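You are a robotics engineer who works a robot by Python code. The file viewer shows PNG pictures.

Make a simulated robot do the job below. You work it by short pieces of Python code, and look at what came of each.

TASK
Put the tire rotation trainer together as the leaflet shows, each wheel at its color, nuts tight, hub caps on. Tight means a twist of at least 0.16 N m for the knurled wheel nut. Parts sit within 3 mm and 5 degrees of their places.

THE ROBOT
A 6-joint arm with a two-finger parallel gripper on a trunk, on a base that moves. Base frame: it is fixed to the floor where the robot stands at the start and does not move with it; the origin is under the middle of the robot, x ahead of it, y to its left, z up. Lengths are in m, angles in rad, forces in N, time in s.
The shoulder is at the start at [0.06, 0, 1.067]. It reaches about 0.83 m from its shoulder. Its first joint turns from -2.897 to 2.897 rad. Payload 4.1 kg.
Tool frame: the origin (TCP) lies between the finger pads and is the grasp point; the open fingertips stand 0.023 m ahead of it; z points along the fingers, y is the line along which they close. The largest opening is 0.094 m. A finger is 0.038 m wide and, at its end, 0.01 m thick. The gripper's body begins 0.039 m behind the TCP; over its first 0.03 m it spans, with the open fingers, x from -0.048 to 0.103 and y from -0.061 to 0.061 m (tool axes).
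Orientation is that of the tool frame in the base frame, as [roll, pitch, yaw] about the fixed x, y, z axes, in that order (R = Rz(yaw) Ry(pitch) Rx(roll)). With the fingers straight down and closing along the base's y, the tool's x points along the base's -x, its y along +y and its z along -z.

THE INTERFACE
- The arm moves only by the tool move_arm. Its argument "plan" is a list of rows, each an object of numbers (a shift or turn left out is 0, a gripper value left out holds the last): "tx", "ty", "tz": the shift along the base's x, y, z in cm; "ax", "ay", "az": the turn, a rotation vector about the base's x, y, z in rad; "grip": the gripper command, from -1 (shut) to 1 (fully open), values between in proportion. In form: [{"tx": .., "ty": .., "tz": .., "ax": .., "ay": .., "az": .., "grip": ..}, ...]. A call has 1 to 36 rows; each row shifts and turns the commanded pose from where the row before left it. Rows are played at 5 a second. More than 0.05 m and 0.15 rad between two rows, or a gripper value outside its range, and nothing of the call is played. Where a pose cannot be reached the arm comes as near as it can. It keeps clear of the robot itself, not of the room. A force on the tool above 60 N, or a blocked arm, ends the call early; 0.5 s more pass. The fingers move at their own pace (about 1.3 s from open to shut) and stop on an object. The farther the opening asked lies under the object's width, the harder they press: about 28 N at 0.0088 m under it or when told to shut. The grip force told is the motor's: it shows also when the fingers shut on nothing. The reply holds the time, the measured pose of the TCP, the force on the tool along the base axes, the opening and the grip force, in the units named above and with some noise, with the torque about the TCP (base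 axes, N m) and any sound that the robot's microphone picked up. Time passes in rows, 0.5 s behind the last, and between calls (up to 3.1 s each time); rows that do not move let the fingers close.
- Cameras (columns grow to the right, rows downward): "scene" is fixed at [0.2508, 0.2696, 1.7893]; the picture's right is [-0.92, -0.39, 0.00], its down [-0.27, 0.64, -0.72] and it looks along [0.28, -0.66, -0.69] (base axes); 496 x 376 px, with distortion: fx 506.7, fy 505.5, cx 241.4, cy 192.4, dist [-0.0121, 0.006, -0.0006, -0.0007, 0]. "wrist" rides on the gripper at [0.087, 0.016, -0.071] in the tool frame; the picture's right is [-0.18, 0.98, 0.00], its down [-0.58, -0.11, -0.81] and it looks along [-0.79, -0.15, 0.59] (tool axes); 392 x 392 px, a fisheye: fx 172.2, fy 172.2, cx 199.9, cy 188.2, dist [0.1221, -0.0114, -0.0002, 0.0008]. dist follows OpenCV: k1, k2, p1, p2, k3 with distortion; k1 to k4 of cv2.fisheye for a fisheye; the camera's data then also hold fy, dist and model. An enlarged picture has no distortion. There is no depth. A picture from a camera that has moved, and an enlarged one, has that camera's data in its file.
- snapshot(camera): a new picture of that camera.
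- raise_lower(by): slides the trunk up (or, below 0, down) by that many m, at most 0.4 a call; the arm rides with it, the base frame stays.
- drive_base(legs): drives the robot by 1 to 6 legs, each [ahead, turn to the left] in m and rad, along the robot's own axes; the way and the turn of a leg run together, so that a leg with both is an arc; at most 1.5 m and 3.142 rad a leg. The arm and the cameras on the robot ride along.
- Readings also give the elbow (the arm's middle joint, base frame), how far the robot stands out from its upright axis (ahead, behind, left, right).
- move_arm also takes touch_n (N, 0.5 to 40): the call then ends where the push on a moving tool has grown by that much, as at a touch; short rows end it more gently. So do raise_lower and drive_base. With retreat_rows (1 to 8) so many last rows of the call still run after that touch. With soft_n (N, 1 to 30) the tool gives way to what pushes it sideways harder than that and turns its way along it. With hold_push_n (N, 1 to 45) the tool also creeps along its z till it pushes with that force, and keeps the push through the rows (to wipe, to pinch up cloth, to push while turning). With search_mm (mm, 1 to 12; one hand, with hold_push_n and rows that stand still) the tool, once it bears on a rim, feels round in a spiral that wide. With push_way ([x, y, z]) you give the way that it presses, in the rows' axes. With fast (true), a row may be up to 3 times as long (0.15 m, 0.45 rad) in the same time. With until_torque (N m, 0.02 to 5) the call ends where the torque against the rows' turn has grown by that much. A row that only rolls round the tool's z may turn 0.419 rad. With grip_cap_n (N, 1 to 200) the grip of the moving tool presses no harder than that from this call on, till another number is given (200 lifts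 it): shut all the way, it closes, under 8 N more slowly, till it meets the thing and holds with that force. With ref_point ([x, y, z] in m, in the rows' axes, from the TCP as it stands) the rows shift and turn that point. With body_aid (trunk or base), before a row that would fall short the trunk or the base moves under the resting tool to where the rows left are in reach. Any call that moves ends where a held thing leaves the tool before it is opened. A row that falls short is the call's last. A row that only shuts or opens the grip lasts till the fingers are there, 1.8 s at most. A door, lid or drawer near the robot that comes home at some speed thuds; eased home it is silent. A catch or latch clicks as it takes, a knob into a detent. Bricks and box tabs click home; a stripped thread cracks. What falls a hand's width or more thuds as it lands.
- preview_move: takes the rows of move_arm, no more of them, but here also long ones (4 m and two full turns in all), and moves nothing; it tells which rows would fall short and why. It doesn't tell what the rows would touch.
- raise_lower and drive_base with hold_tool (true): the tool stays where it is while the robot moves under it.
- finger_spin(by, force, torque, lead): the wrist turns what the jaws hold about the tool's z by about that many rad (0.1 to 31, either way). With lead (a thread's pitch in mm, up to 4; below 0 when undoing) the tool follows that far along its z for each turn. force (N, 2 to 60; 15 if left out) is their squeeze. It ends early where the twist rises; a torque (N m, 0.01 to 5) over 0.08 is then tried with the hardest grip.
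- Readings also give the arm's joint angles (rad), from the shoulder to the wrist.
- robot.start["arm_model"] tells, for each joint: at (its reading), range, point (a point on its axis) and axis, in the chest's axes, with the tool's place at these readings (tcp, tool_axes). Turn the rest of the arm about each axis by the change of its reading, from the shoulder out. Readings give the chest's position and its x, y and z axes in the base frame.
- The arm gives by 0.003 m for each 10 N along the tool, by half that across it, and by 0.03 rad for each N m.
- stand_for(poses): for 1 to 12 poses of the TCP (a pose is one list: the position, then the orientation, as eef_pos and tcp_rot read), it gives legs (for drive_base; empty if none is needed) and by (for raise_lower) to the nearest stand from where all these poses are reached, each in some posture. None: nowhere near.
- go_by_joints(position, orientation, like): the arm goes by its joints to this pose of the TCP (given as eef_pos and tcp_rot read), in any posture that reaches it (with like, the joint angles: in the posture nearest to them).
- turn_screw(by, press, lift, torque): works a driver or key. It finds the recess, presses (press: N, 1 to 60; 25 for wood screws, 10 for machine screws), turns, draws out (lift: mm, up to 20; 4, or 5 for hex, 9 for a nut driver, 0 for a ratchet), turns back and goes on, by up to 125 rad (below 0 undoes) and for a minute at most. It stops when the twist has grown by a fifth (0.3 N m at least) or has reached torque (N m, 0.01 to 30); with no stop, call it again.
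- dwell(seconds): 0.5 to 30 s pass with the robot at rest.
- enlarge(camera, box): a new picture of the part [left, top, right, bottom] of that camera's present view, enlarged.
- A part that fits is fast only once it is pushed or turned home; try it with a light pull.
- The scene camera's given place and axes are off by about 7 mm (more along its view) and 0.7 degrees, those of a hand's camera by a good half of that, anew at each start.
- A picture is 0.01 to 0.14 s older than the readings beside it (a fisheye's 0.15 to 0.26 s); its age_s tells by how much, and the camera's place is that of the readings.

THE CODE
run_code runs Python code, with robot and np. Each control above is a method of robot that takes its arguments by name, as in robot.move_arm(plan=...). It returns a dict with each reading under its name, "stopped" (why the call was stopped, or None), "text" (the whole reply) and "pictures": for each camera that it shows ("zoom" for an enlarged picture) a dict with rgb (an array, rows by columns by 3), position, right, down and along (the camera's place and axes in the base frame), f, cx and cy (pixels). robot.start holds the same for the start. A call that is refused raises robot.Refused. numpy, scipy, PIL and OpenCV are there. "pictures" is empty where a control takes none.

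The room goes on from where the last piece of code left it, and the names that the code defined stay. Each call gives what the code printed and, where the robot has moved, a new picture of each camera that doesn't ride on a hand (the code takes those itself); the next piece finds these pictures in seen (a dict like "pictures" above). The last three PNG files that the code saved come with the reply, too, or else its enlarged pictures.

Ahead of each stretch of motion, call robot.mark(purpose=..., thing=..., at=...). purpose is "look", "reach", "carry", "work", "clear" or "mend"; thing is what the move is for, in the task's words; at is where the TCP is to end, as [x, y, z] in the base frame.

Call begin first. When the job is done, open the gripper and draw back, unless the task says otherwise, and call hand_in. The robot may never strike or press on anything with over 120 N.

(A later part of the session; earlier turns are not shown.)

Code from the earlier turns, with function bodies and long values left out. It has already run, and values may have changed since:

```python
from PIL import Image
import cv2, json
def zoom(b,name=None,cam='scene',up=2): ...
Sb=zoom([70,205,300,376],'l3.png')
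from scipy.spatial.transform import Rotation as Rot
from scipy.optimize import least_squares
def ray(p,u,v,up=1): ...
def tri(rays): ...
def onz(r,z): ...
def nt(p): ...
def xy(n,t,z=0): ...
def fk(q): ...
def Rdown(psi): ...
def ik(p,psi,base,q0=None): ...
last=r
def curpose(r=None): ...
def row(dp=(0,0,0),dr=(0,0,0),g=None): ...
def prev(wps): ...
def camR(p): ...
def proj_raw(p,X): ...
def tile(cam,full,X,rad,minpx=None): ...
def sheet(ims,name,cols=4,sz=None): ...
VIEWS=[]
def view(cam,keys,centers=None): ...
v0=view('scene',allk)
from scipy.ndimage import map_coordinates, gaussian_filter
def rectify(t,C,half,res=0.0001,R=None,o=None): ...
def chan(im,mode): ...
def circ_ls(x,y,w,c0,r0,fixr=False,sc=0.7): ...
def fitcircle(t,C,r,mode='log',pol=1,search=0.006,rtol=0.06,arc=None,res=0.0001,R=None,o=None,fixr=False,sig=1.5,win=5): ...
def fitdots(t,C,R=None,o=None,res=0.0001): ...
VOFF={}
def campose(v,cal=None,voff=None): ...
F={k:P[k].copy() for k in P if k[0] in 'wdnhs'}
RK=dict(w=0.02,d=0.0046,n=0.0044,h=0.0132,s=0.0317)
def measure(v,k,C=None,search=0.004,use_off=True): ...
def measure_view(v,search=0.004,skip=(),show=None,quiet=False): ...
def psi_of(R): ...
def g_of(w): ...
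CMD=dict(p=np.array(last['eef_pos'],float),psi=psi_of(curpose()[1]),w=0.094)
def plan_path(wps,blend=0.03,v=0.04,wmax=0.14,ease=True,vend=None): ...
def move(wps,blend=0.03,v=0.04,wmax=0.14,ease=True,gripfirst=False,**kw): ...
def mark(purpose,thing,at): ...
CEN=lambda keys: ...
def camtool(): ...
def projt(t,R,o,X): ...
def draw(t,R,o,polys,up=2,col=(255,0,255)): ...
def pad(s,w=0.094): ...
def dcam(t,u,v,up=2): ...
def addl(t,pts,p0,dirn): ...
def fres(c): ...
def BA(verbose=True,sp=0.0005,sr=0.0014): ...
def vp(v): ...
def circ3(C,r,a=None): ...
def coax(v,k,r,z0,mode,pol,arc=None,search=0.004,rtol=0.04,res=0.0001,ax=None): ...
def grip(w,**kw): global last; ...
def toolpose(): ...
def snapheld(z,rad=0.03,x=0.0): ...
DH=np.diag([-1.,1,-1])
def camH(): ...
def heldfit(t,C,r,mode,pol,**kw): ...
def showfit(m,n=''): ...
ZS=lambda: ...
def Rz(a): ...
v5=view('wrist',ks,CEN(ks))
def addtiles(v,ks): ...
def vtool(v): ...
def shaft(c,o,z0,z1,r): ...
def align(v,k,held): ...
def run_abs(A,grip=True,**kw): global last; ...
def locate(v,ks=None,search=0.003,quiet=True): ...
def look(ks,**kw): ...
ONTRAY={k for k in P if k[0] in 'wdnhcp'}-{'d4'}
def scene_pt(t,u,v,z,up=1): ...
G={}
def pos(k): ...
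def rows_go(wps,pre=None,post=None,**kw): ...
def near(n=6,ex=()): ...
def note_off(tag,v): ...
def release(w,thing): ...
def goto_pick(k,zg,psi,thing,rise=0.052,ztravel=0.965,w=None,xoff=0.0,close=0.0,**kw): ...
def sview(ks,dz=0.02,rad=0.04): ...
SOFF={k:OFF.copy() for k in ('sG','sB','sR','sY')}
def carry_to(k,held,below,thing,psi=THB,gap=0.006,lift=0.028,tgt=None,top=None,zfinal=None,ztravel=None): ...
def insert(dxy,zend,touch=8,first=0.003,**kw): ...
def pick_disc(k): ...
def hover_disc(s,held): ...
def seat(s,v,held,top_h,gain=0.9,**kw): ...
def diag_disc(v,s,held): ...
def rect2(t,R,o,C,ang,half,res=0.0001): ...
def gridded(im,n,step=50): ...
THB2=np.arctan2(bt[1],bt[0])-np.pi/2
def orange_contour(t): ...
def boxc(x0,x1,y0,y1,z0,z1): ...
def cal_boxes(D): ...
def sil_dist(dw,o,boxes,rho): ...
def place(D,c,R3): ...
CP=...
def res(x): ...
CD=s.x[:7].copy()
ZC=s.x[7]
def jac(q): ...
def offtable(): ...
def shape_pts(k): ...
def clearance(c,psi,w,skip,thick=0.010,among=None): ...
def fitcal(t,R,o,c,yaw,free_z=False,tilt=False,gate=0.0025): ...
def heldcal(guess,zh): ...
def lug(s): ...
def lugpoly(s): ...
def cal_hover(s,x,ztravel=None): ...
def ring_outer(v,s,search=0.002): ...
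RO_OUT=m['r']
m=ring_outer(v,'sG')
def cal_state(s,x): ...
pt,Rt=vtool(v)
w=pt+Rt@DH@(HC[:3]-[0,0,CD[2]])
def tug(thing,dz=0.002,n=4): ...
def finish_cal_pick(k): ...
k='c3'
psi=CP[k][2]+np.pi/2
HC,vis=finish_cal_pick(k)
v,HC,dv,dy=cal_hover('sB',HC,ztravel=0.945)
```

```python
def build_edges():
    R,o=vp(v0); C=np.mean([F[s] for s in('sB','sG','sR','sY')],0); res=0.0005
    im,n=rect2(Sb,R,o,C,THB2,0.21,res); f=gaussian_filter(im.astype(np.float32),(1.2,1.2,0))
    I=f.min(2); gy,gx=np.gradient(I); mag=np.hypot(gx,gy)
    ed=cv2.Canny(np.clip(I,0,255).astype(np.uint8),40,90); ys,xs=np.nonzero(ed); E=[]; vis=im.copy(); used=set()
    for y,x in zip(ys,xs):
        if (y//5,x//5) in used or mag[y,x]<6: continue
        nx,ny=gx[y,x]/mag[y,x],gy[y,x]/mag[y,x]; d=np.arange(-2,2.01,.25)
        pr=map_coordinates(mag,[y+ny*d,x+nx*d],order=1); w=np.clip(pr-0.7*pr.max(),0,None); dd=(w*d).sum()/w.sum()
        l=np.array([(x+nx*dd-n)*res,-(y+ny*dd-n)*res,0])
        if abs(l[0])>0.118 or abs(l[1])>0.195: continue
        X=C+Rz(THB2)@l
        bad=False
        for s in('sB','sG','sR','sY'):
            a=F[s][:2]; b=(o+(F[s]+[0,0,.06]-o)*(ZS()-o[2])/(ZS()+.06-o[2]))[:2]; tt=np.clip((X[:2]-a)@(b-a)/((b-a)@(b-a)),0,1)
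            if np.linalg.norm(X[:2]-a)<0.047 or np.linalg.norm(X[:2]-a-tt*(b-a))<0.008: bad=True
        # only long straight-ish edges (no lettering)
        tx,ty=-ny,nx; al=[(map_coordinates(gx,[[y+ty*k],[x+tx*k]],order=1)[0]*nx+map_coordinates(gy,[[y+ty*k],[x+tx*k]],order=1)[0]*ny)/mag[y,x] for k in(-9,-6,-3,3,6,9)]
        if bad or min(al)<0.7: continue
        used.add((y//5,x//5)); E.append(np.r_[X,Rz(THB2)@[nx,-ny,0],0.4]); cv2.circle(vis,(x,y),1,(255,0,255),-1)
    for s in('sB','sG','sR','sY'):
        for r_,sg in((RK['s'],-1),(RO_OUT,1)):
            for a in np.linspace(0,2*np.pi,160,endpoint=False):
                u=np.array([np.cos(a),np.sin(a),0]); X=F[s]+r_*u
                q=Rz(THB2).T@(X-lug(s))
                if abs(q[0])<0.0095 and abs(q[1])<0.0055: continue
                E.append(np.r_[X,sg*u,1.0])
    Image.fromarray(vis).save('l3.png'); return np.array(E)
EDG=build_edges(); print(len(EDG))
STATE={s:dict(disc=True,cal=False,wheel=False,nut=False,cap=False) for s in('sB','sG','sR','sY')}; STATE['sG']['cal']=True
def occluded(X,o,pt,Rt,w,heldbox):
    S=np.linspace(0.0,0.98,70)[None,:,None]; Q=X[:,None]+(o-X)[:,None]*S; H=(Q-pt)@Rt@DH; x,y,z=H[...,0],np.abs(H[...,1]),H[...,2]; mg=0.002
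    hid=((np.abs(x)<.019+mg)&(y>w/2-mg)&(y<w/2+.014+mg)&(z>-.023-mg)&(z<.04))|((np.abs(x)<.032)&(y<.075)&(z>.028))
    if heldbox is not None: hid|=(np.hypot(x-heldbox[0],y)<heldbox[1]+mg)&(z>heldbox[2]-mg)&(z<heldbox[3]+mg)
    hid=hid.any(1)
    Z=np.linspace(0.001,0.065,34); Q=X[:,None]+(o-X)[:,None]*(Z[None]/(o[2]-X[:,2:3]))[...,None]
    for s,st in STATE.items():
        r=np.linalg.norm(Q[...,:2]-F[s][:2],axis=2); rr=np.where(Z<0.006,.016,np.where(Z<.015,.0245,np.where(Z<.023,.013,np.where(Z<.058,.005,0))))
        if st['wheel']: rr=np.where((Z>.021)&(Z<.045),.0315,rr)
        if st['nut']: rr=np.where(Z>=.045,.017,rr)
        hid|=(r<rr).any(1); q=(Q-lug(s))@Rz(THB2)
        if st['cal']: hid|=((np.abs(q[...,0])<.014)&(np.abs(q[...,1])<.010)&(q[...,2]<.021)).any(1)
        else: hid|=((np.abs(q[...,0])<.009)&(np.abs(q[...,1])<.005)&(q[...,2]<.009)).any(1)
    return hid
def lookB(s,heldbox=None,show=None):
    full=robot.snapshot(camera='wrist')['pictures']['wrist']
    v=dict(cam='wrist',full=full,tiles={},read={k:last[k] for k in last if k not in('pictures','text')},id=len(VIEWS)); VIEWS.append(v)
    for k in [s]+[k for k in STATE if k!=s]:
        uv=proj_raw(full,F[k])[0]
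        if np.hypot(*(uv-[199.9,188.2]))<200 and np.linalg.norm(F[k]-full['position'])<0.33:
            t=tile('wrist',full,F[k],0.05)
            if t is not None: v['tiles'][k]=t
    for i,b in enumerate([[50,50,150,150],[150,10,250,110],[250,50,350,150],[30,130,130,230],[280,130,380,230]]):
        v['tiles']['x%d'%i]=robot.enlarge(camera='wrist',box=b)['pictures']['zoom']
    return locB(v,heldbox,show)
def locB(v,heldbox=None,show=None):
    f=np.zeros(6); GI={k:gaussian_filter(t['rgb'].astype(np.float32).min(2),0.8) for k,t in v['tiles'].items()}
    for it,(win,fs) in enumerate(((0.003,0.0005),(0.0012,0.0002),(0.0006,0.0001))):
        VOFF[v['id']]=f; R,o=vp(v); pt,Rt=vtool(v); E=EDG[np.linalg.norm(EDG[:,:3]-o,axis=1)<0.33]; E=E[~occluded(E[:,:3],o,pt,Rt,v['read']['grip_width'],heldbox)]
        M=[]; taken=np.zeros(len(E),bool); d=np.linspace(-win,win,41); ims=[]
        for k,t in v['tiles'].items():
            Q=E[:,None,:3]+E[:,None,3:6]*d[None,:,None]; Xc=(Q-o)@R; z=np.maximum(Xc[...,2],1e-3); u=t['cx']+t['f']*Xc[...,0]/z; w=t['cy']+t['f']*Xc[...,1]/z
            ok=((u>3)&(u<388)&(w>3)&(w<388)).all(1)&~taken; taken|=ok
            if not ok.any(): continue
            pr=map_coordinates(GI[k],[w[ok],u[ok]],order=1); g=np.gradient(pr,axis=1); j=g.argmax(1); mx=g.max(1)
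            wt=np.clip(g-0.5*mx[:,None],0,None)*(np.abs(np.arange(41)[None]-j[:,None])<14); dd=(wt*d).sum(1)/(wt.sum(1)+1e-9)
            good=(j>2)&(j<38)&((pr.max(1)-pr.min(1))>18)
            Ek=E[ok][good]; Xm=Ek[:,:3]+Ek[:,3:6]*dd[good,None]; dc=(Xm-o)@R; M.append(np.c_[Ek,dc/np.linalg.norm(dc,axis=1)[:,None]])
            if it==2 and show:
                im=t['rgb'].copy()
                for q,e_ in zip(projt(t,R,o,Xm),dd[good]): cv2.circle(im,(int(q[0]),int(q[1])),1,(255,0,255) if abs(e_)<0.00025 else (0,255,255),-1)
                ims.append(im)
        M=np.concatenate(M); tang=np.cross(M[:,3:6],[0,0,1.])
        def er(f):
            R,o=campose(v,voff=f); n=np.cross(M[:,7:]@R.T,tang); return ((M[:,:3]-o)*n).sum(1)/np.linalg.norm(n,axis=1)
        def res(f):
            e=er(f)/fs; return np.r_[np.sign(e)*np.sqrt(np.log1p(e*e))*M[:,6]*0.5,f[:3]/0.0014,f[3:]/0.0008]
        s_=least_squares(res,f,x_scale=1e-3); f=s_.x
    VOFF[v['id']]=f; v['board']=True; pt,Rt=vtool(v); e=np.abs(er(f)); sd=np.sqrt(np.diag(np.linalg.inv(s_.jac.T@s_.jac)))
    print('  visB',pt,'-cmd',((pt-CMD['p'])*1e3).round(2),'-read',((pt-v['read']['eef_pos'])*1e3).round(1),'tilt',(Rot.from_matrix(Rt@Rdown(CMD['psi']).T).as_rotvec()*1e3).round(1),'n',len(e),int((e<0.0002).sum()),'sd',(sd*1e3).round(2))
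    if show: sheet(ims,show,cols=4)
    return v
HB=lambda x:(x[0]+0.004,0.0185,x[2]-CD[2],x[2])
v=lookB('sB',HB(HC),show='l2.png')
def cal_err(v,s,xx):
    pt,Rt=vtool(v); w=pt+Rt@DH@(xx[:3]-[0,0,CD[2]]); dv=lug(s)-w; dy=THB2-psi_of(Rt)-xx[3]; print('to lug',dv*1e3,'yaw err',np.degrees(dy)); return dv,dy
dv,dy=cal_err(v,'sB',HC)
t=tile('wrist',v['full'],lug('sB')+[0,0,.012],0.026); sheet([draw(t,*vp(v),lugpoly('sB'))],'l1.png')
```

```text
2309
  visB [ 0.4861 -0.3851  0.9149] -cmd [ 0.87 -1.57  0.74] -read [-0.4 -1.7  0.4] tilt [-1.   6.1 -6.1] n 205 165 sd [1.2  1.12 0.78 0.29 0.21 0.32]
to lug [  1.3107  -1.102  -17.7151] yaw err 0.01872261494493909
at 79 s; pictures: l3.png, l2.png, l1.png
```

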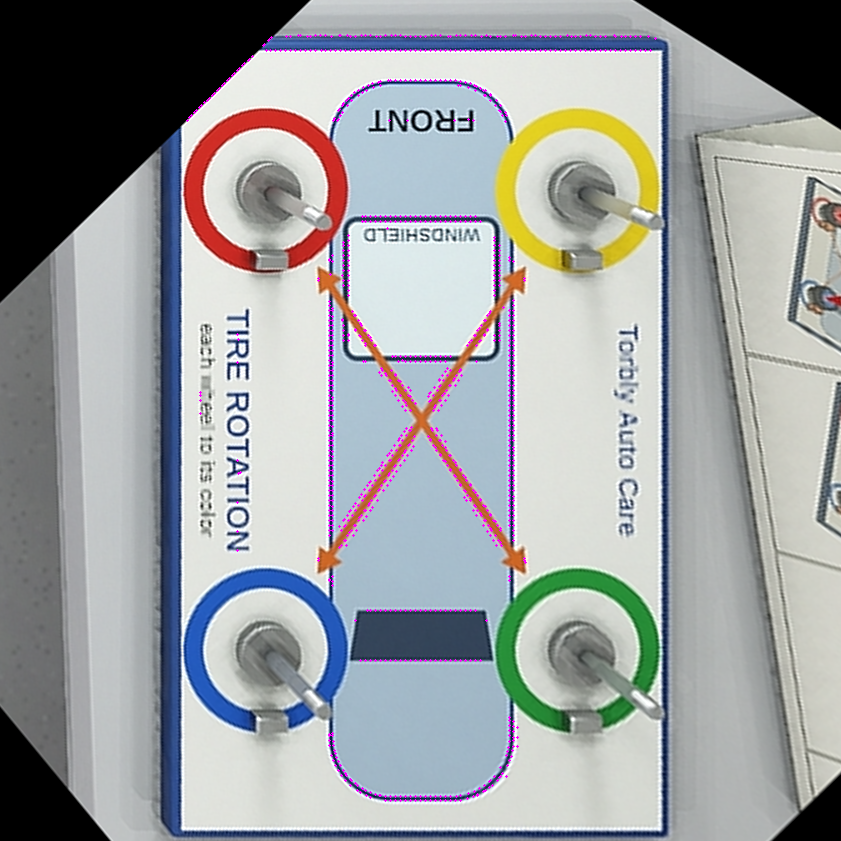

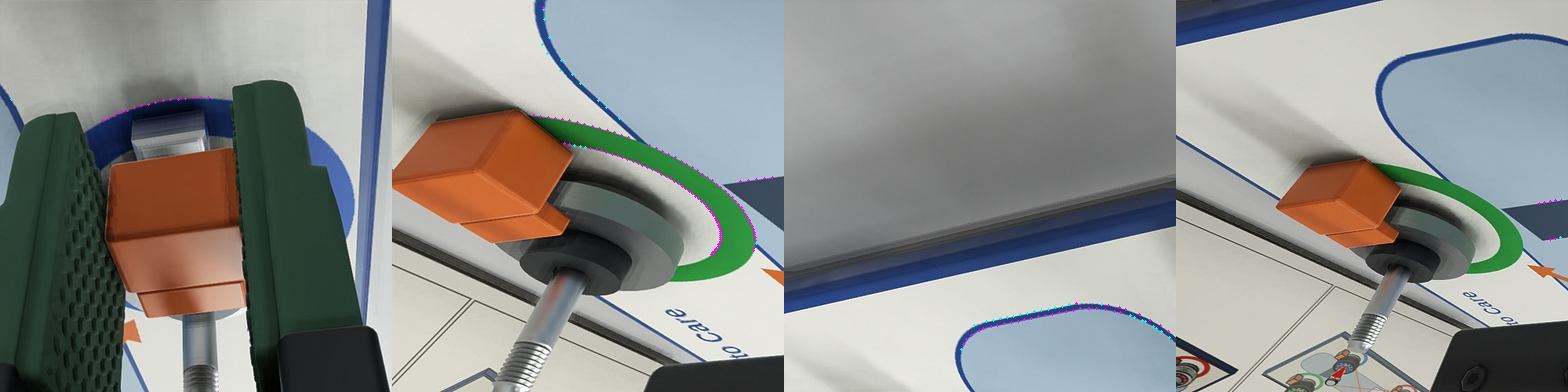

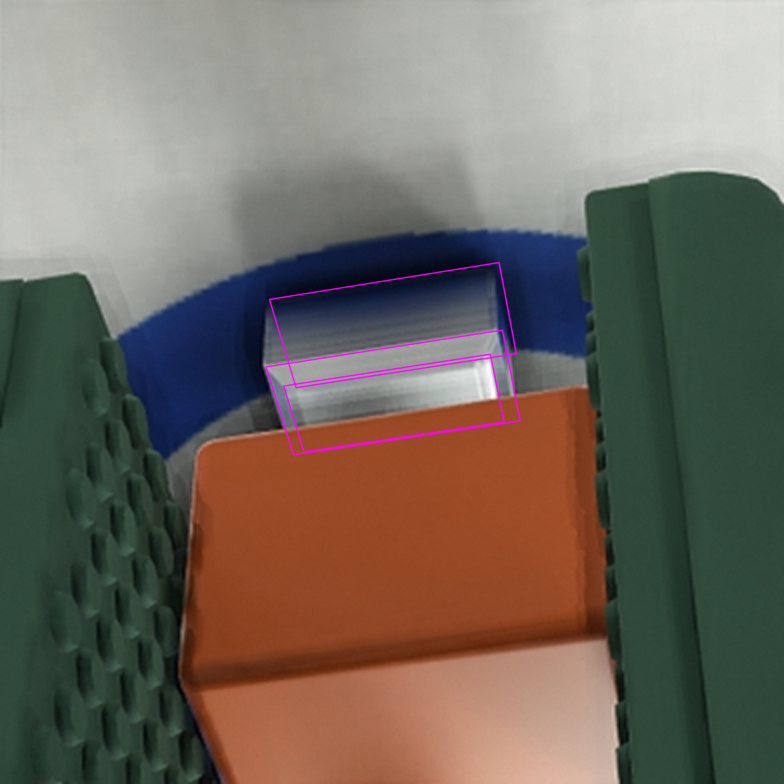

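```python
def cal_seat(s,dv,HC,gain=0.95):
    r=insert(dv[:2]*gain,CMD['p'][2]+dv[2]-0.004,touch=10,first=0.002)
    snap='snap' in r['text']
    v=lookB(s,HB(HC)); xx,x2,vis=heldcal(HC[:3],HC[2]); dv,dy=cal_err(v,s,xx)
    if snap:
        r=tug('caliper'); STATE[s]['cal']=bool(r['stopped']); print('holds',STATE[s]['cal'])
    sheet([vis],'l1.png',sz=500)
    return v,dv,snap
v,dv,snap=cal_seat('sB',dv+[0.00015,-0.00005,0],HC)
```

```text
t=80.5 rows=2 pos=[ 0.4859 -0.3846  0.898 ] -cmd=[-0.8  0.   0. ] rot=[-3.  4. -4.] F=[-0.3, -0.4, 0.0] T=[-0.02, 0.01, -0.04] w=0.0255 gf=28.0
    ['heard: snap', "stopped in row 2: the force on the tool changed by as much as was asked; the commanded pose now lies on the row's line, as far along as the tool got"]
  visB [ 0.4874 -0.3861  0.8975] -cmd [ 0.77 -1.53 -0.51] -read [ 1.5 -1.5 -0.5] tilt [-3.4  5.6 -6.4] n 172 148 sd [1.24 1.09 1.17 0.18 0.24 0.22]
held [ 9.02 -0.17 -9.73] 0.13 187 | free z [ 8.39  0.06 -9.03] 0.21 178
to lug [-0.0886 -0.0215 -0.2504] yaw err 0.20140651853086772
t=81.0 rows=2 pos=[ 0.4859 -0.3846  0.898 ] -cmd=[-0.8  0.  -2. ] rot=[-2.  5. -4.] F=[-0.9, -0.5, -3.2] T=[-0.02, -0.03, -0.01] w=0.0255 gf=28.0
holds False
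at 81 s; pictures: scene, l1.png
```

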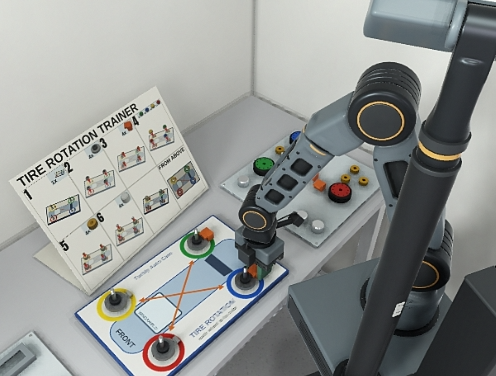

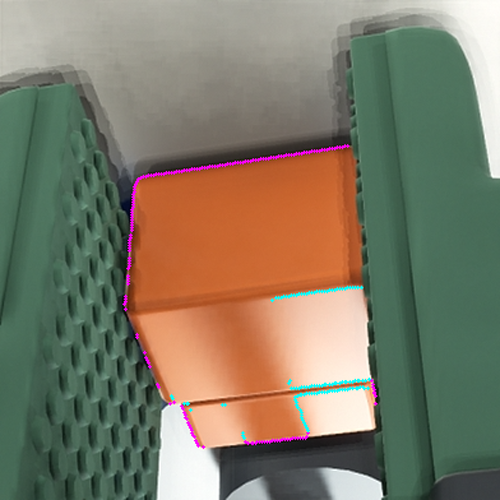

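```python
STATE['sB']['cal']=True
OFF=np.array([0.0012,-0.001,0.0005])
def hover_pick(k,zg,zhov,psi,thing,w=None,xoff=0.0,yoff=0.0,rise=0.018,ztravel=0.938):
    p=CMD['p'].copy(); tgt=np.r_[pos(k)[:2],zg]+Rz(psi)@[xoff,yoff,0]; g=np.r_[tgt[:2],zhov]-OFF
    mark('reach',thing,tgt); ztop=max(p[2]+rise+0.022,ztravel)
    run_abs(rows_go([(p+[0,0,rise],None,None,0),([*p[:2],ztop],None,None,0.02),([*g[:2],max(ztravel,g[2]+0.02)],psi,w,0.03),(g,None,None)]))
    v=look(near(8)); note_off('hover '+k,v); pt,Rt=vtool(v); print('to go',(tgt-pt)*1e3,'yaw err',np.degrees(psi-psi_of(Rt)))
    return v,tgt-pt,psi-psi_of(Rt)
def down_grip(d,dpsi=0,close=0.0,**kw):
    p=CMD['p'].copy(); ps=CMD['psi']+dpsi; w=CMD['w']
    A=[np.r_[p+[d[0],d[1],d[2]*0.15],ps,w],np.r_[p+[d[0],d[1],d[2]*0.55],ps,w],np.r_[p+[d[0],d[1],d[2]*0.9],ps,w],np.r_[p+d,ps,w]]
    if close is not None: A.append(np.r_[p+d,ps,close])
    return run_abs(np.array(A),**kw)
release(0.034,'caliper')
k='c1'; psi=CP[k][2]+np.pi/2
v,d,dpsi=hover_pick(k,ZC+0.011,ZC+0.029,psi+0.004,'caliper',xoff=-0.0105)
Image.fromarray(v['full']['rgb']).resize((784,784),Image.LANCZOS).save('l2.png')
pt,Rt=vtool(v)
for kk in ('c1','c2'):
    t=tile('wrist',v['full'],G[kk]-[0,0,0.008],0.026); x,n,vis=fitcal(t,*vp(v),G[kk],CP[kk][2]); print(kk,(x[:2]-G[kk][:2])*1e3,np.degrees(x[3]-CP[kk][2]),n)
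```

```text
t=81.8 grip pos=[0.4871, -0.3851, 0.8983] F=[1.0, -0.7, 0.1] T=[0.01, -0.05, 0.0] w=0.0345 gf=0.0 stop=None []
t=84.8 rows=13 pos=[ 0.469  -0.7567  0.9056] -cmd=[ 0.1 -2.7 -0.5] rot=[ 4.  8. -5.] F=[-1.0, 0.3, -0.1] T=[0.02, 0.01, 0.02] w=0.0345 gf=0.1
  vis [ 0.4689 -0.7574  0.9066] -cmd [ 0.03 -3.43  0.55] -read [-0.12 -0.69  1.01] tilt [ 1.1  8.  -6.8] ['n3', 'wY', 'wR', 'n1'] cost 3.4
to go [  1.1713   2.431  -18.0513] yaw err 0.3866021819786677
c1 [0.0005 0.0937] -0.03507145717505001 388
c2 [-0.0537  0.1138] 0.09964917373435075 173
at 85 s; pictures: scene, l2.png
```

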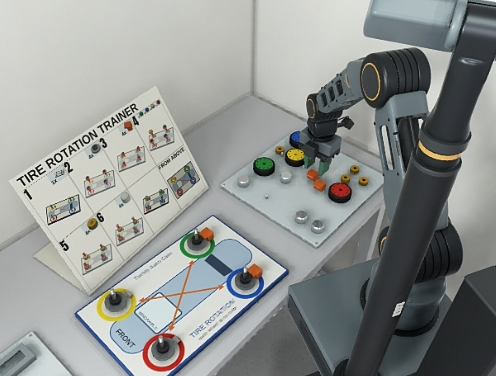

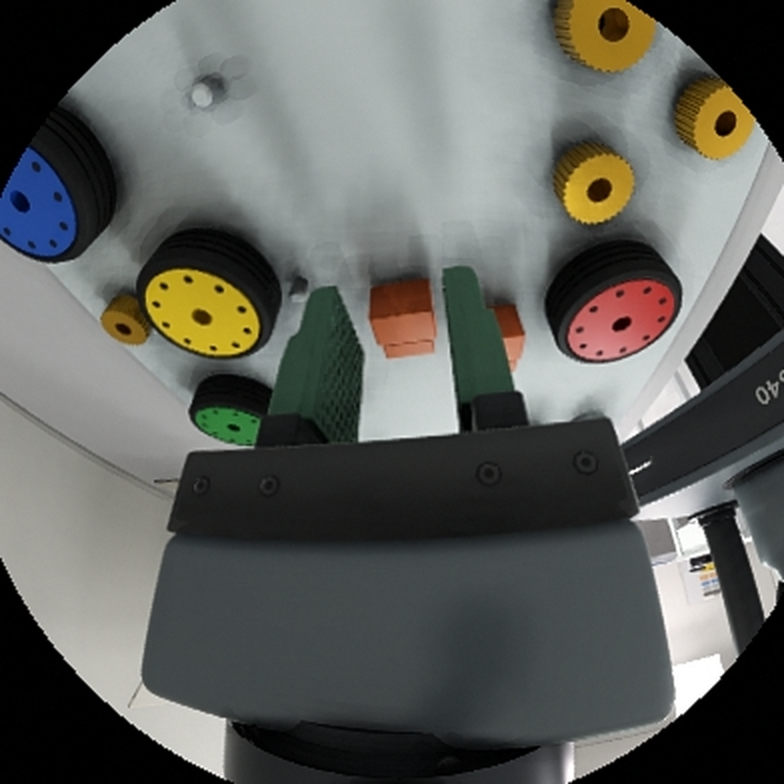

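```python
G['p4']=F['d1'].copy(); ONTRAY.add('p4')
down_grip(d*[0.7,0.7,1])
HC,vis=finish_cal_pick('c1')
def cal_hover(s,x,ztravel=None):
    psi=THB2-x[3]+0.006; below=-x[2]+CD[2]
    carry_to(s,x[:3],below,'caliper',psi=psi,gap=0.0,tgt=lug(s),top=ZS()+0.0175,zfinal=ZS()+below,ztravel=ztravel,lift=0.024)
    v=lookB(s,HB(x)); xx,x2,vis=heldcal(x[:3],x[2]); dv,dy=cal_err(v,s,xx)
    t=tile('wrist',v['full'],lug(s)+[0,0,.012],0.026); R,o=vp(v)
    sheet([cv2.resize(vis,None,fx=2,fy=2),draw(t,R,o,lugpoly(s))],'l1.png',cols=2)
    return v,xx,dv,dy
SOFF['sR']=np.array([0.0012,-0.0015,0.0008])
v,HC,dv,dy=cal_hover('sR',HC)
```

```text
t=86.5 rows=5 pos=[ 0.4693 -0.7522  0.8869] -cmd=[-0.4  0.1 -1.1] rot=[ 1.  7. -5.] F=[0.1, 0.0, -0.5] T=[-0.01, -0.04, 0.0] w=0.0255 gf=27.8
  vis [ 0.4709 -0.7542  0.8865] -cmd [ 1.28 -1.95 -1.47] -read [ 1.65 -2.01 -0.36] tilt [-0.6  8.  -6.6] ['n3', 'wY', 'wR', 'n1'] cost 1.6
expected [ 9.529   0.6161 -8.9568]
held [ 9.89 -0.16 -8.96] 0.32 189 | free z [ 9.68 -0.09 -8.74] 0.32 189
t=90.9 rows=20 pos=[ 0.5673 -0.1708  0.9111] -cmd=[-0.3 -0.2 -2. ] rot=[3. 4. 1.] F=[-0.7, 0.8, -0.1] T=[-0.03, -0.03, -0.01] w=0.0254 gf=27.8
  visB [ 0.5699 -0.1726  0.9117] -cmd [ 2.25 -1.92 -1.41] -read [ 2.6 -1.8  0.6] tilt [-2.4  6.1 -0. ] n 486 397 sd [0.9  0.6  0.49 0.09 0.16 0.13]
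held [ 9.84 -0.25 -8.96] 0.62 222 | free z [ 9.24 -0.03 -8.31] 0.59 216
to lug [ -0.9313   0.5665 -15.2473] yaw err -0.638831165613474
at 91 s; pictures: scene, l1.png
```

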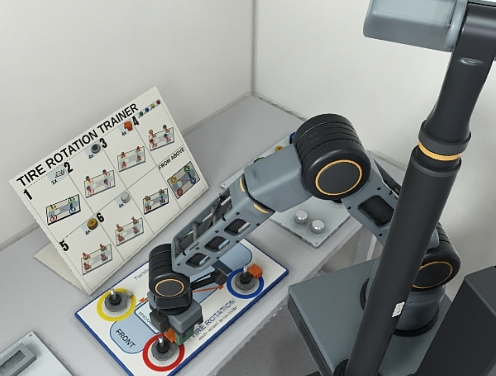

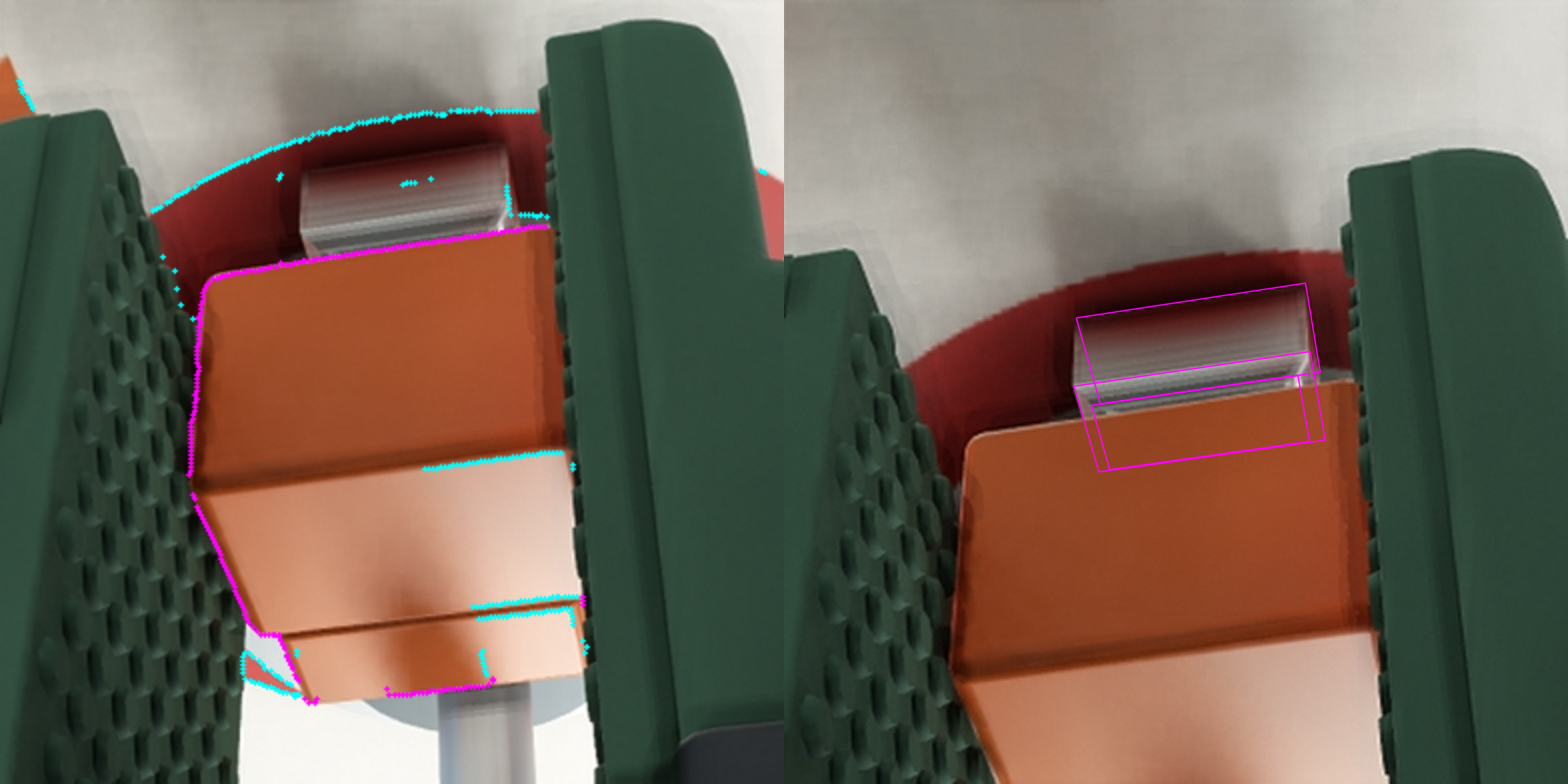

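```python
def cal_seat(s,dv,HC,gain=0.95):
    r=insert(dv[:2]*gain,CMD['p'][2]+dv[2]-0.004,touch=10,first=0.002)
    snap='snap' in r['text']
    v=lookB(s,HB(HC)); xx,x2,vis=heldcal(HC[:3],HC[2]); dv,dy=cal_err(v,s,xx)
    if snap:
        z0=last['eef_pos'][2]; r=tug('caliper'); STATE[s]['cal']=bool(r['stopped']) or (r['ft_force'][2]<-2 and r['eef_pos'][2]-z0<0.001); print('holds',STATE[s]['cal'])
    sheet([vis],'l1.png',sz=500)
    return v,dv,snap
v,dv,snap=cal_seat('sR',dv,HC)
```

```text
t=92.4 rows=2 pos=[ 0.568  -0.1708  0.9028] -cmd=[ 1.3 -0.7  0. ] rot=[ 0.  1. -0.] F=[1.4, -1.4, -0.9] T=[-0.05, -0.01, -0.01] w=0.0254 gf=28.5
    ["stopped in row 2: the force on the tool changed by as much as was asked; the commanded pose now lies on the row's line, as far along as the tool got"]
  visB [ 0.5686 -0.1717  0.9033] -cmd [ 1.85 -1.61  0.46] -read [ 0.6 -0.9  0.5] tilt [-2.4  0.1 -1.9] n 456 410 sd [0.92 0.76 0.66 0.08 0.18 0.17]
held [10.28 -0.36 -8.96] 0.61 110 | free z [ 8.26  0.25 -7.53] 0.18 106
to lug [-0.1037 -0.6432 -6.8162] yaw err -0.5200963569967331
at 92 s; pictures: scene, l1.png
```

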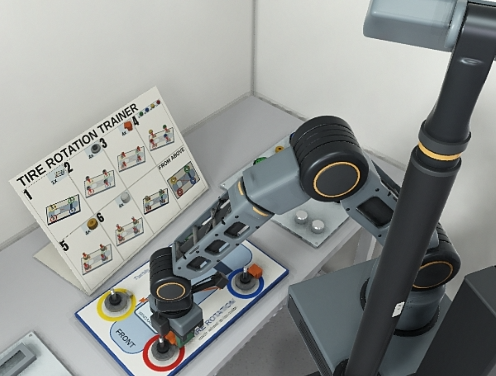

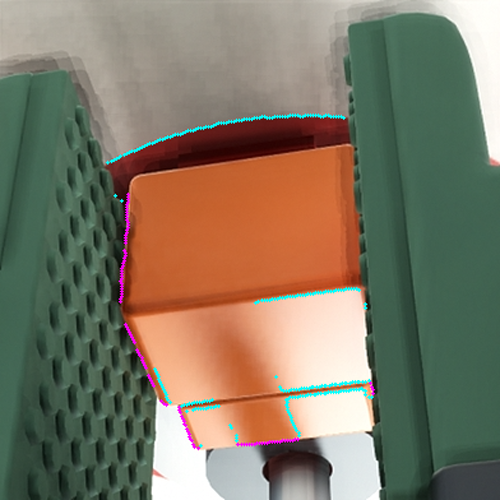

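```python
p=CMD['p'].copy(); ps=CMD['psi']-0.007; w=CMD['w']; d=np.array([0.0004,-0.0005,0])
r=run_abs(np.array([np.r_[p+d+[0,0,0.0003],ps,w],np.r_[p+d+[0,0,-0.003],ps,w],np.r_[p+d+[0,0,-0.012],ps,w]]),touch_n=14)
snap='snap' in r['text']
v=lookB('sR',HB(HC)); dv,dy=cal_err(v,'sR',HC)
if snap:
    z0=last['eef_pos'][2]; r=tug('caliper'); STATE['sR']['cal']=bool(r['stopped']) or (r['ft_force'][2]<-2 and r['eef_pos'][2]-z0<0.001); print('holds',STATE['sR']['cal'])
t,_=snapheld(0.017,0.028,x=-0.01); sheet([t],'l1.png',sz=500)
```

```text
t=93.6 rows=3 pos=[ 0.5685 -0.1707  0.8964] -cmd=[ 1.4 -0.1  5.6] rot=[ 1.  3. -2.] F=[1.2, 0.8, 12.6] T=[-0.05, 0.12, 0.02] w=0.0254 gf=28.1
    ['heard: snap']
  visB [ 0.569  -0.1725  0.8964] -cmd [ 1.87 -1.87  5.61] -read [ 0.5 -1.8  0. ] tilt [ 0.   3.8 -1.2] n 429 372 sd [1.01 0.79 0.66 0.08 0.19 0.18]
to lug [-0.2026  0.4427  0.0227] yaw err -0.16973278440609058
t=94.3 rows=2 pos=[ 0.5685 -0.1706  0.8964] -cmd=[1.4 0.  3.6] rot=[ 3.  2. -3.] F=[1.6, -0.6, 4.7] T=[0.03, 0.0, -0.06] w=0.0254 gf=27.6
holds False
at 94 s; pictures: scene, l1.png
```

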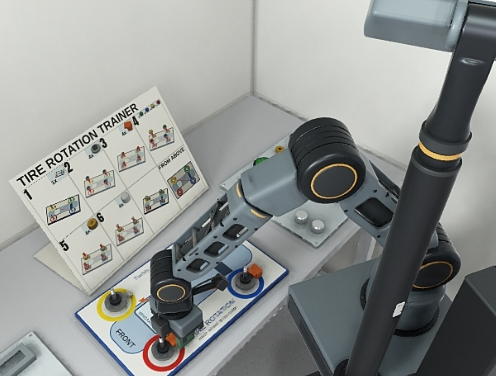

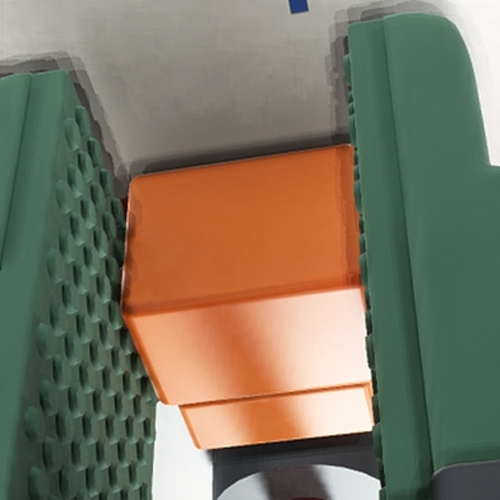

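```python
def tug(thing,extra=0.0018):
    mark('work',thing,last['eef_pos'])
    p=CMD['p'].copy(); z0=last['eef_pos'][2]; dz=max(0,last['ft_force'][2])*0.00042+extra
    r=run_abs(np.array([[*(p+[0,0,dz*(i+1)/2]),CMD['psi'],CMD['w']] for i in range(2)]))
    ok=r['ft_force'][2]<-1.8 and r['eef_pos'][2]-z0<0.0012; print('holds',ok,'rise',round((r['eef_pos'][2]-z0)*1e3,1)); return ok
STATE['sR']['cal']=tug('caliper',0.0025)
```

```text
t=95.0 rows=2 pos=[ 0.5684 -0.1705  0.899 ] -cmd=[1.3 0.1 1.7] rot=[ 1.  2. -2.] F=[1.2, -0.2, 0.1] T=[0.0, -0.05, 0.0] w=0.0254 gf=28.3
    ['heard: pop']
holds False rise 2.6
at 95 s; pictures: scene
```

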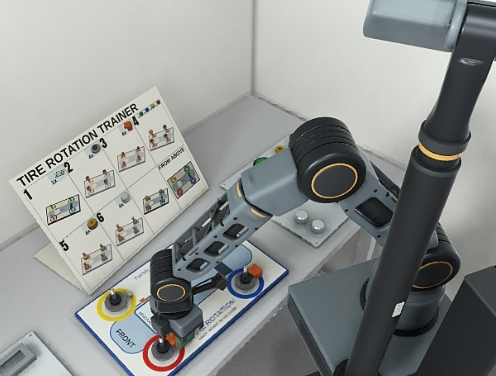

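```python
def tug(thing,n=2.5,extra=0.0025):
    """light pull, ended by force: takes off any push first"""
    mark('work',thing,last['eef_pos'])
    p=CMD['p'].copy(); z0=last['eef_pos'][2]; f0=max(0,last['ft_force'][2]); dz=f0*0.00042+extra
    r=run_abs(np.array([[*(p+[0,0,dz*(i+1)/3]),CMD['psi'],CMD['w']] for i in range(3)]),touch_n=min(40,f0+n))
    ok=('pop' not in r['text']) and (bool(r['stopped']) or r['ft_force'][2]<-1.5) and r['eef_pos'][2]-z0<0.0012; print('holds',ok,'rise',round((r['eef_pos'][2]-z0)*1e3,1)); return ok
p=CMD['p'].copy(); ps=CMD['psi']; w=CMD['w']; d=np.array([0.0001,0,0])
mark('mend','caliper',[*last['eef_pos'][:2],0.8964])
run_abs(np.array([np.r_[p+d+[0,0,0.004],ps,w],np.r_[p+d+[0,0,0.008],ps,w]]))
r=run_abs(np.array([np.r_[p+d+[0,0,0.003],ps,w],np.r_[p+d+[0,0,-0.008],ps,w]]),touch_n=10)
v=lookB('sR',HB(HC)); dv,dy=cal_err(v,'sR',HC)
if 'snap' in r['text']: STATE['sR']['cal']=tug('caliper')
```

```text
t=95.8 rows=2 pos=[ 0.568  -0.1708  0.9067] -cmd=[ 0.8 -0.2  1.4] rot=[-1.  4. -2.] F=[-0.7, 0.3, -0.1] T=[0.0, 0.03, -0.03] w=0.0254 gf=27.7
t=97.2 rows=2 pos=[ 0.5668 -0.1705  0.8975] -cmd=[-0.4  0.1  0. ] rot=[ 3.  2. -2.] F=[0.2, -1.1, 0.1] T=[-0.02, -0.04, -0.04] w=0.0254 gf=28.1
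    ['heard: snap', "stopped in row 2: the force on the tool changed by as much as was asked; the commanded pose now lies on the row's line, as far along as the tool got"]
  visB [ 0.5689 -0.1722  0.8966] -cmd [ 1.71 -1.61 -0.93] -read [ 2.1 -1.7 -0.9] tilt [-0.4  1.5 -3.6] n 427 392 sd [0.98 0.71 0.65 0.08 0.18 0.16]
to lug [-0.2318  0.2041 -0.1386] yaw err -0.03525946341690994
t=98.2 rows=3 pos=[ 0.5668 -0.1705  0.8975] -cmd=[-0.4  0.1  0. ] rot=[ 3.  2. -2.] F=[-0.1, -1.2, -0.4] T=[-0.01, -0.03, -0.04] w=0.0254 gf=28.0
    ["stopped in row 3: the force on the tool changed by as much as was asked; the commanded pose now lies on the row's line, as far along as the tool got"]
holds True rise 0.0
at 98 s; pictures: scene, 427_zoom.png, 428_zoom.png, 429_zoom.png
```

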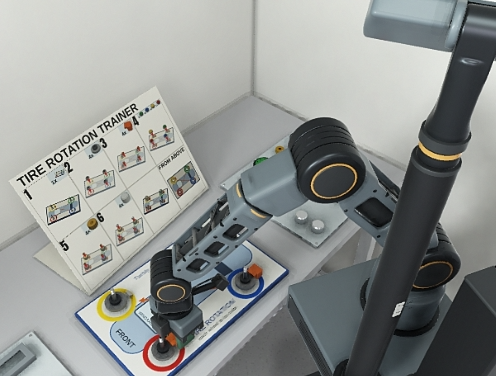

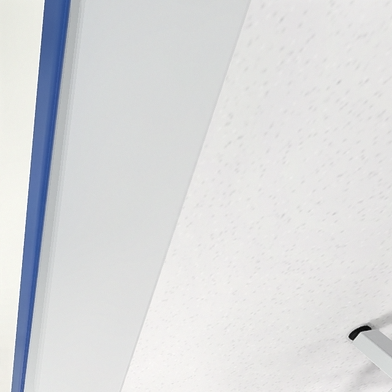

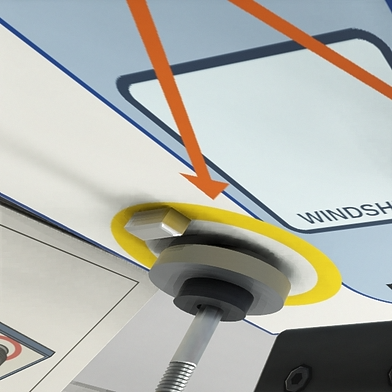

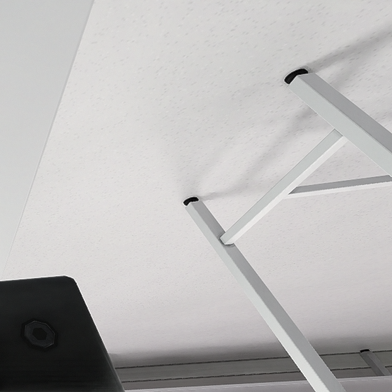

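```python
OFF=np.array([0.0008,-0.0022,0.0003])
release(0.031,'caliper')
k='c2'; psi=CP[k][2]+np.pi/2
v,d,dpsi=hover_pick(k,ZC+0.0125,ZC+0.029,psi+0.005,'caliper',xoff=-0.0085,yoff=-0.0013,rise=0.03,ztravel=0.965)
pt,Rt=vtool(v); R,o=vp(v)
t=tile('wrist',v['full'],G[k]-[0,0,0.008],0.026); x,n,vis=fitcal(t,R,o,G[k],CP[k][2]); print((x[:2]-G[k][:2])*1e3,np.degrees(x[3]-CP[k][2]),n)
print('wheel in hand',DH@Rt.T@(F['wR']-pt)*1e3,'caliper in hand',DH@Rt.T@(G[k]-pt)*1e3)
t2=tile('wrist',v['full'],pt+Rt@[0,0.015,0.02],0.028); Rk,ok_=camtool()
sheet([draw(t2,Rk,ok_,pad(1,0.031)+pad(-1,0.031)),cv2.resize(v['full']['rgb'],None,fx=2,fy=2)],'l1.png',cols=2)
```

```text
t=98.7 grip pos=[0.5672, -0.1693, 0.896] F=[-0.4, 0.4, 0.1] T=[-0.02, -0.01, -0.02] w=0.0309 gf=0.0 stop=None []
t=102.9 rows=19 pos=[ 0.442  -0.7231  0.9075] -cmd=[ 0.2 -3.6  1.2] rot=[3. 8. 2.] F=[-0.5, 0.9, 0.5] T=[0.01, 0.03, 0.04] w=0.0309 gf=0.2
  vis [ 0.4426 -0.7233  0.9098] -cmd [ 0.78 -3.82  3.57] -read [ 0.59 -0.17  2.33] tilt [ 2.   9.3 -1.4] ['n3', 'wR', 'wY', 'n1', 'wG'] cost 12.9
to go [  0.0189   1.6227 -19.7749] yaw err 0.08064166653286331
[-0.0233  0.0716] 0.1043970340551891 344
wheel in hand [ -0.7534  57.1423 -31.0918] caliper in hand [ 10.0744   1.5188 -32.2794]
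at 103 s; pictures: scene, l1.png
```

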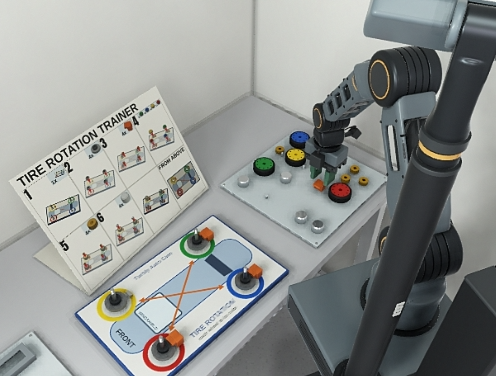

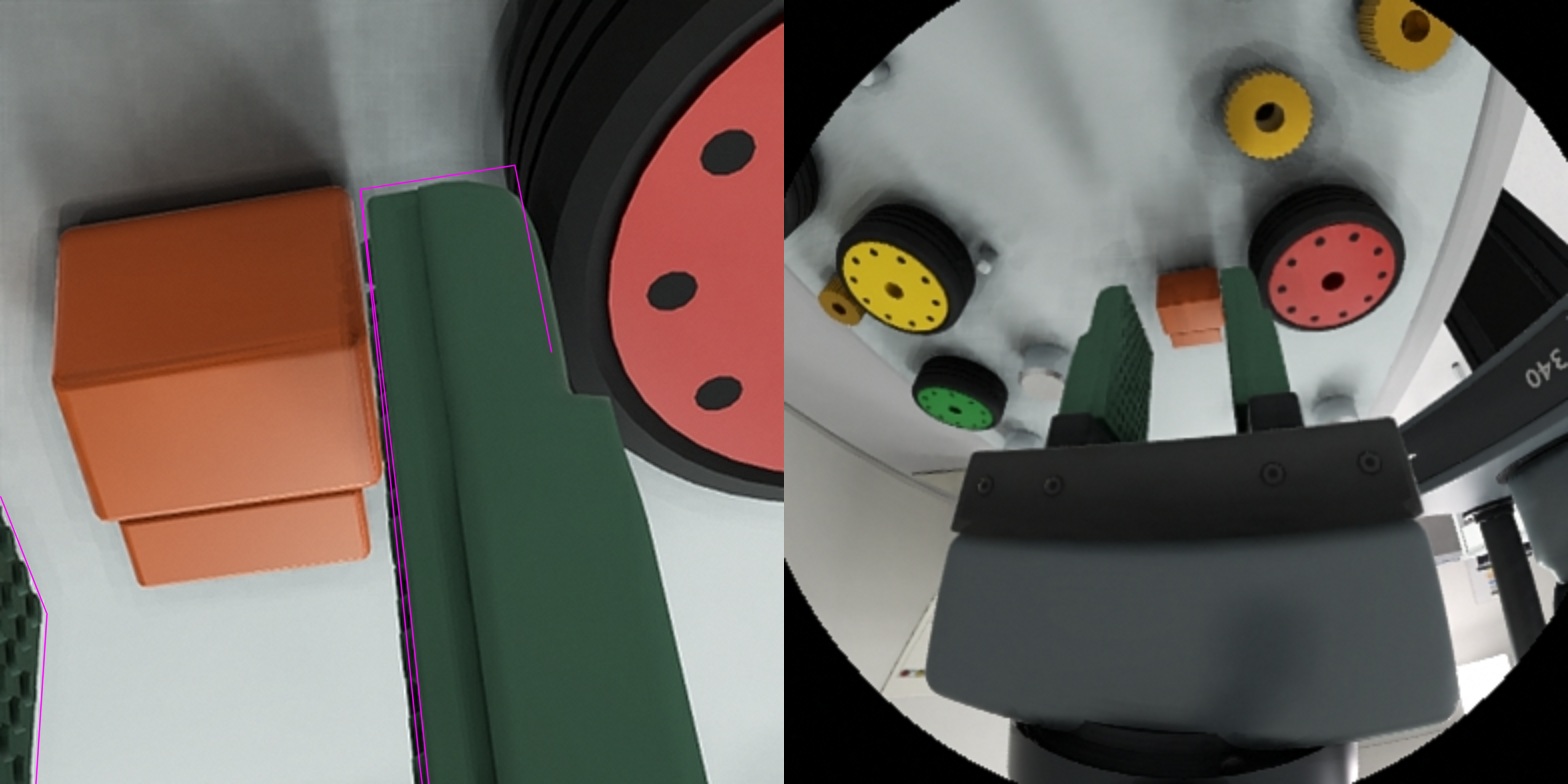

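```python
r=down_grip(np.array([0.0,0.0003,-0.0178]),close=None,touch_n=4)
if not r['stopped']:
    grip(0.0)
    HC,vis=finish_cal_pick('c2'); sheet([vis],'l2.png',sz=500)
    v=VIEWS[-1]; m=measure(v,'wR',search=0.002); print('red wheel moved',(m['X']-F['wR'])*1e3)
```

```text
t=104.0 rows=4 pos=[ 0.4441 -0.7216  0.9015] -cmd=[ 2.3 -2.4  0. ] rot=[1. 9. 2.] F=[-0.3, -0.9, 0.9] T=[0.0, 0.04, -0.02] w=0.0309 gf=0.1
    ["stopped in row 3: the force on the tool changed by as much as was asked; the commanded pose now lies on the row's line, as far along as the tool got"]
at 104 s; pictures: scene
```

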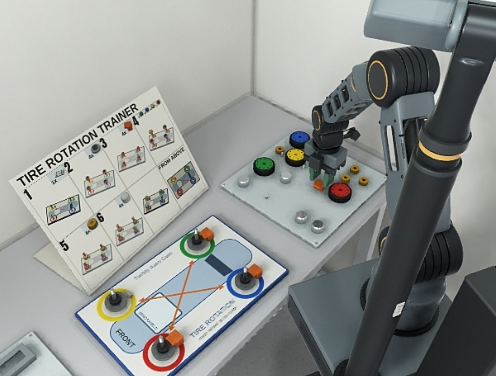

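```python
v=look(near(8)); pt,Rt=vtool(v); R,o=vp(v)
t=tile('wrist',v['full'],G['c2']-[0,0,0.008],0.026); x,n,vis=fitcal(t,R,o,G['c2'],CP['c2'][2]); print((x[:2]-G['c2'][:2])*1e3,np.degrees(x[3]-CP['c2'][2]),n)
print('wheel in hand',DH@Rt.T@(F['wR']-pt)*1e3,'caliper in hand',DH@Rt.T@(x[:3]-pt)*1e3)
t2=tile('wrist',v['full'],pt+Rt@[0,0.015,0.02],0.028); Rk,ok_=camtool()
sheet([draw(t2,Rk,ok_,pad(1,0.031)+pad(-1,0.031))],'l1.png',cols=2)
S=zoom([300,160,355,205],'l2.png')
```

```text
vis [ 0.4439 -0.7234  0.9014] -cmd [ 2.04 -4.25 -0.13] -read [-0.25 -1.8  -0.13] tilt [ 2.2  8.6 -1.5] ['n3', 'wR', 'wY', 'n1', 'wG'] cost 1.3
[-0.0797  0.6433] 0.6166983824396334 225
wheel in hand [ -1.064   58.4667 -22.6092] caliper in hand [ 10.3478   3.1291 -23.8318]
at 104 s; pictures: l1.png, l2.png
```

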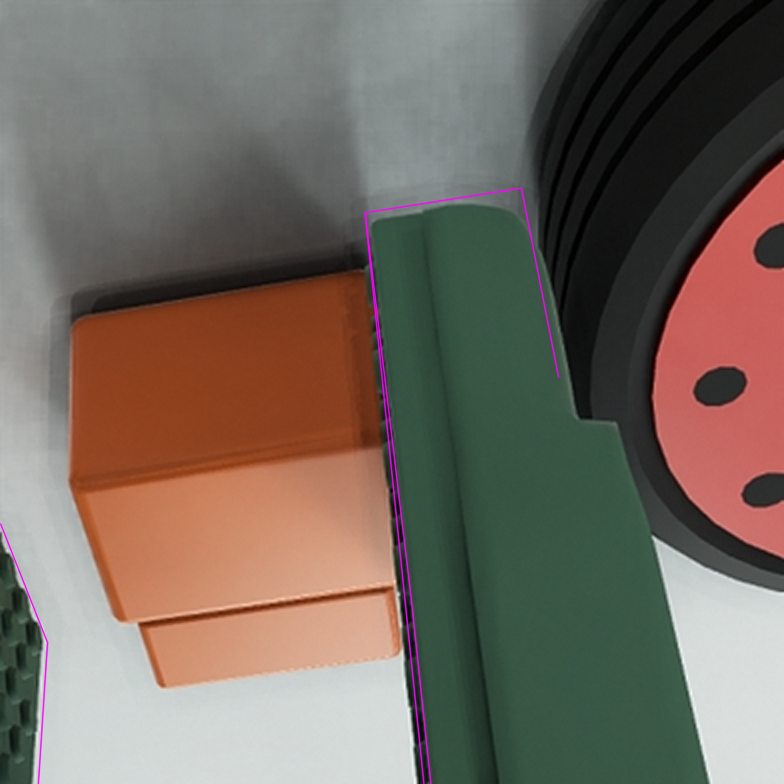

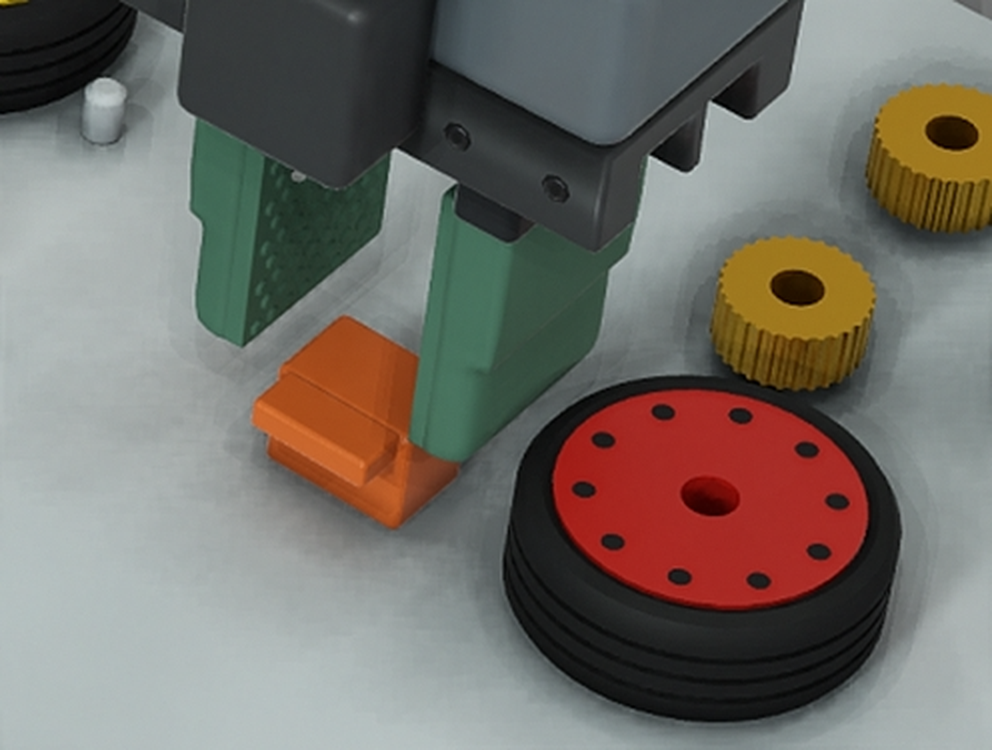

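```python
p=CMD['p'].copy(); ps=CMD['psi']; w=CMD['w']; d=Rz(ps)@np.array([0.001,0.0014,0])
mark('reach','caliper',pt+d+[0,0,-0.0115])
r=run_abs(np.array([np.r_[p+d+[0,0,0.0008],ps,w],np.r_[p+d+[0,0,-0.002],ps,w],np.r_[p+d+[0,0,-0.0115],ps,w]]),touch_n=4)
G['c2']=x[:3].copy()
if not r['stopped']:
    grip(0.0)
    HC,vis=finish_cal_pick('c2'); sheet([vis],'l2.png',sz=500)
    v=VIEWS[-1]; m=measure(v,'wR',search=0.002); print('red wheel moved',(m['X']-F['wR'])*1e3)
```

```text
t=105.3 rows=3 pos=[ 0.4435 -0.7194  0.9015] -cmd=[ 2.7 -1.6  0. ] rot=[1. 9. 2.] F=[-0.2, -0.4, 0.4] T=[0.04, 0.02, 0.0] w=0.0309 gf=0.1
    ["stopped in row 3: the force on the tool changed by as much as was asked; the commanded pose now lies on the row's line, as far along as the tool got"]
at 105 s; pictures: scene
```

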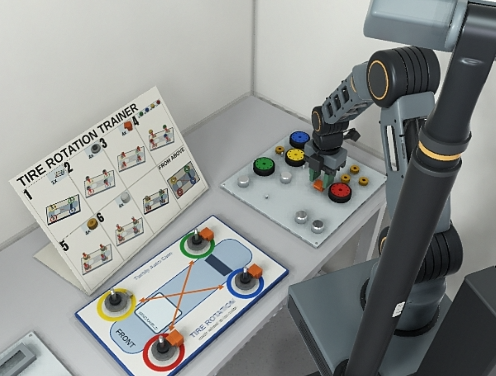

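```python
def c2state():
    v=look(near(8)); pt,Rt=vtool(v); R,o=vp(v)
    t=tile('wrist',v['full'],G['c2']-[0,0,0.008],0.026); x,n,vis=fitcal(t,R,o,G['c2'],CP['c2'][2]); print((x[:2]-G['c2'][:2])*1e3,np.degrees(x[3]-CP['c2'][2]),n)
    print('wheel in hand',DH@Rt.T@(F['wR']-pt)*1e3,'caliper in hand',DH@Rt.T@(x[:3]-pt)*1e3)
    t2=tile('wrist',v['full'],pt+Rt@[0,0.015,0.02],0.028); Rk,ok_=camtool()
    sheet([draw(t2,Rk,ok_,pad(1,0.031)+pad(-1,0.031))],'l1.png',cols=2)
    S=zoom([305,172,340,200],'l2.png'); return v,x
v,x=c2state()
```

```text
vis [ 0.443  -0.7201  0.9015] -cmd [ 2.19 -2.38 -0.03] -read [-0.5  -0.73 -0.03] tilt [ 0.   7.8 -1.8] ['n3', 'wR', 'wY', 'n1', 'wG'] cost 3.7
[-0.2899  0.34  ] 0.4034543091002129 305
wheel in hand [ -3.8624  56.6256 -22.6184] caliper in hand [  7.7994   1.6791 -23.9044]
at 105 s; pictures: l1.png, l2.png
```

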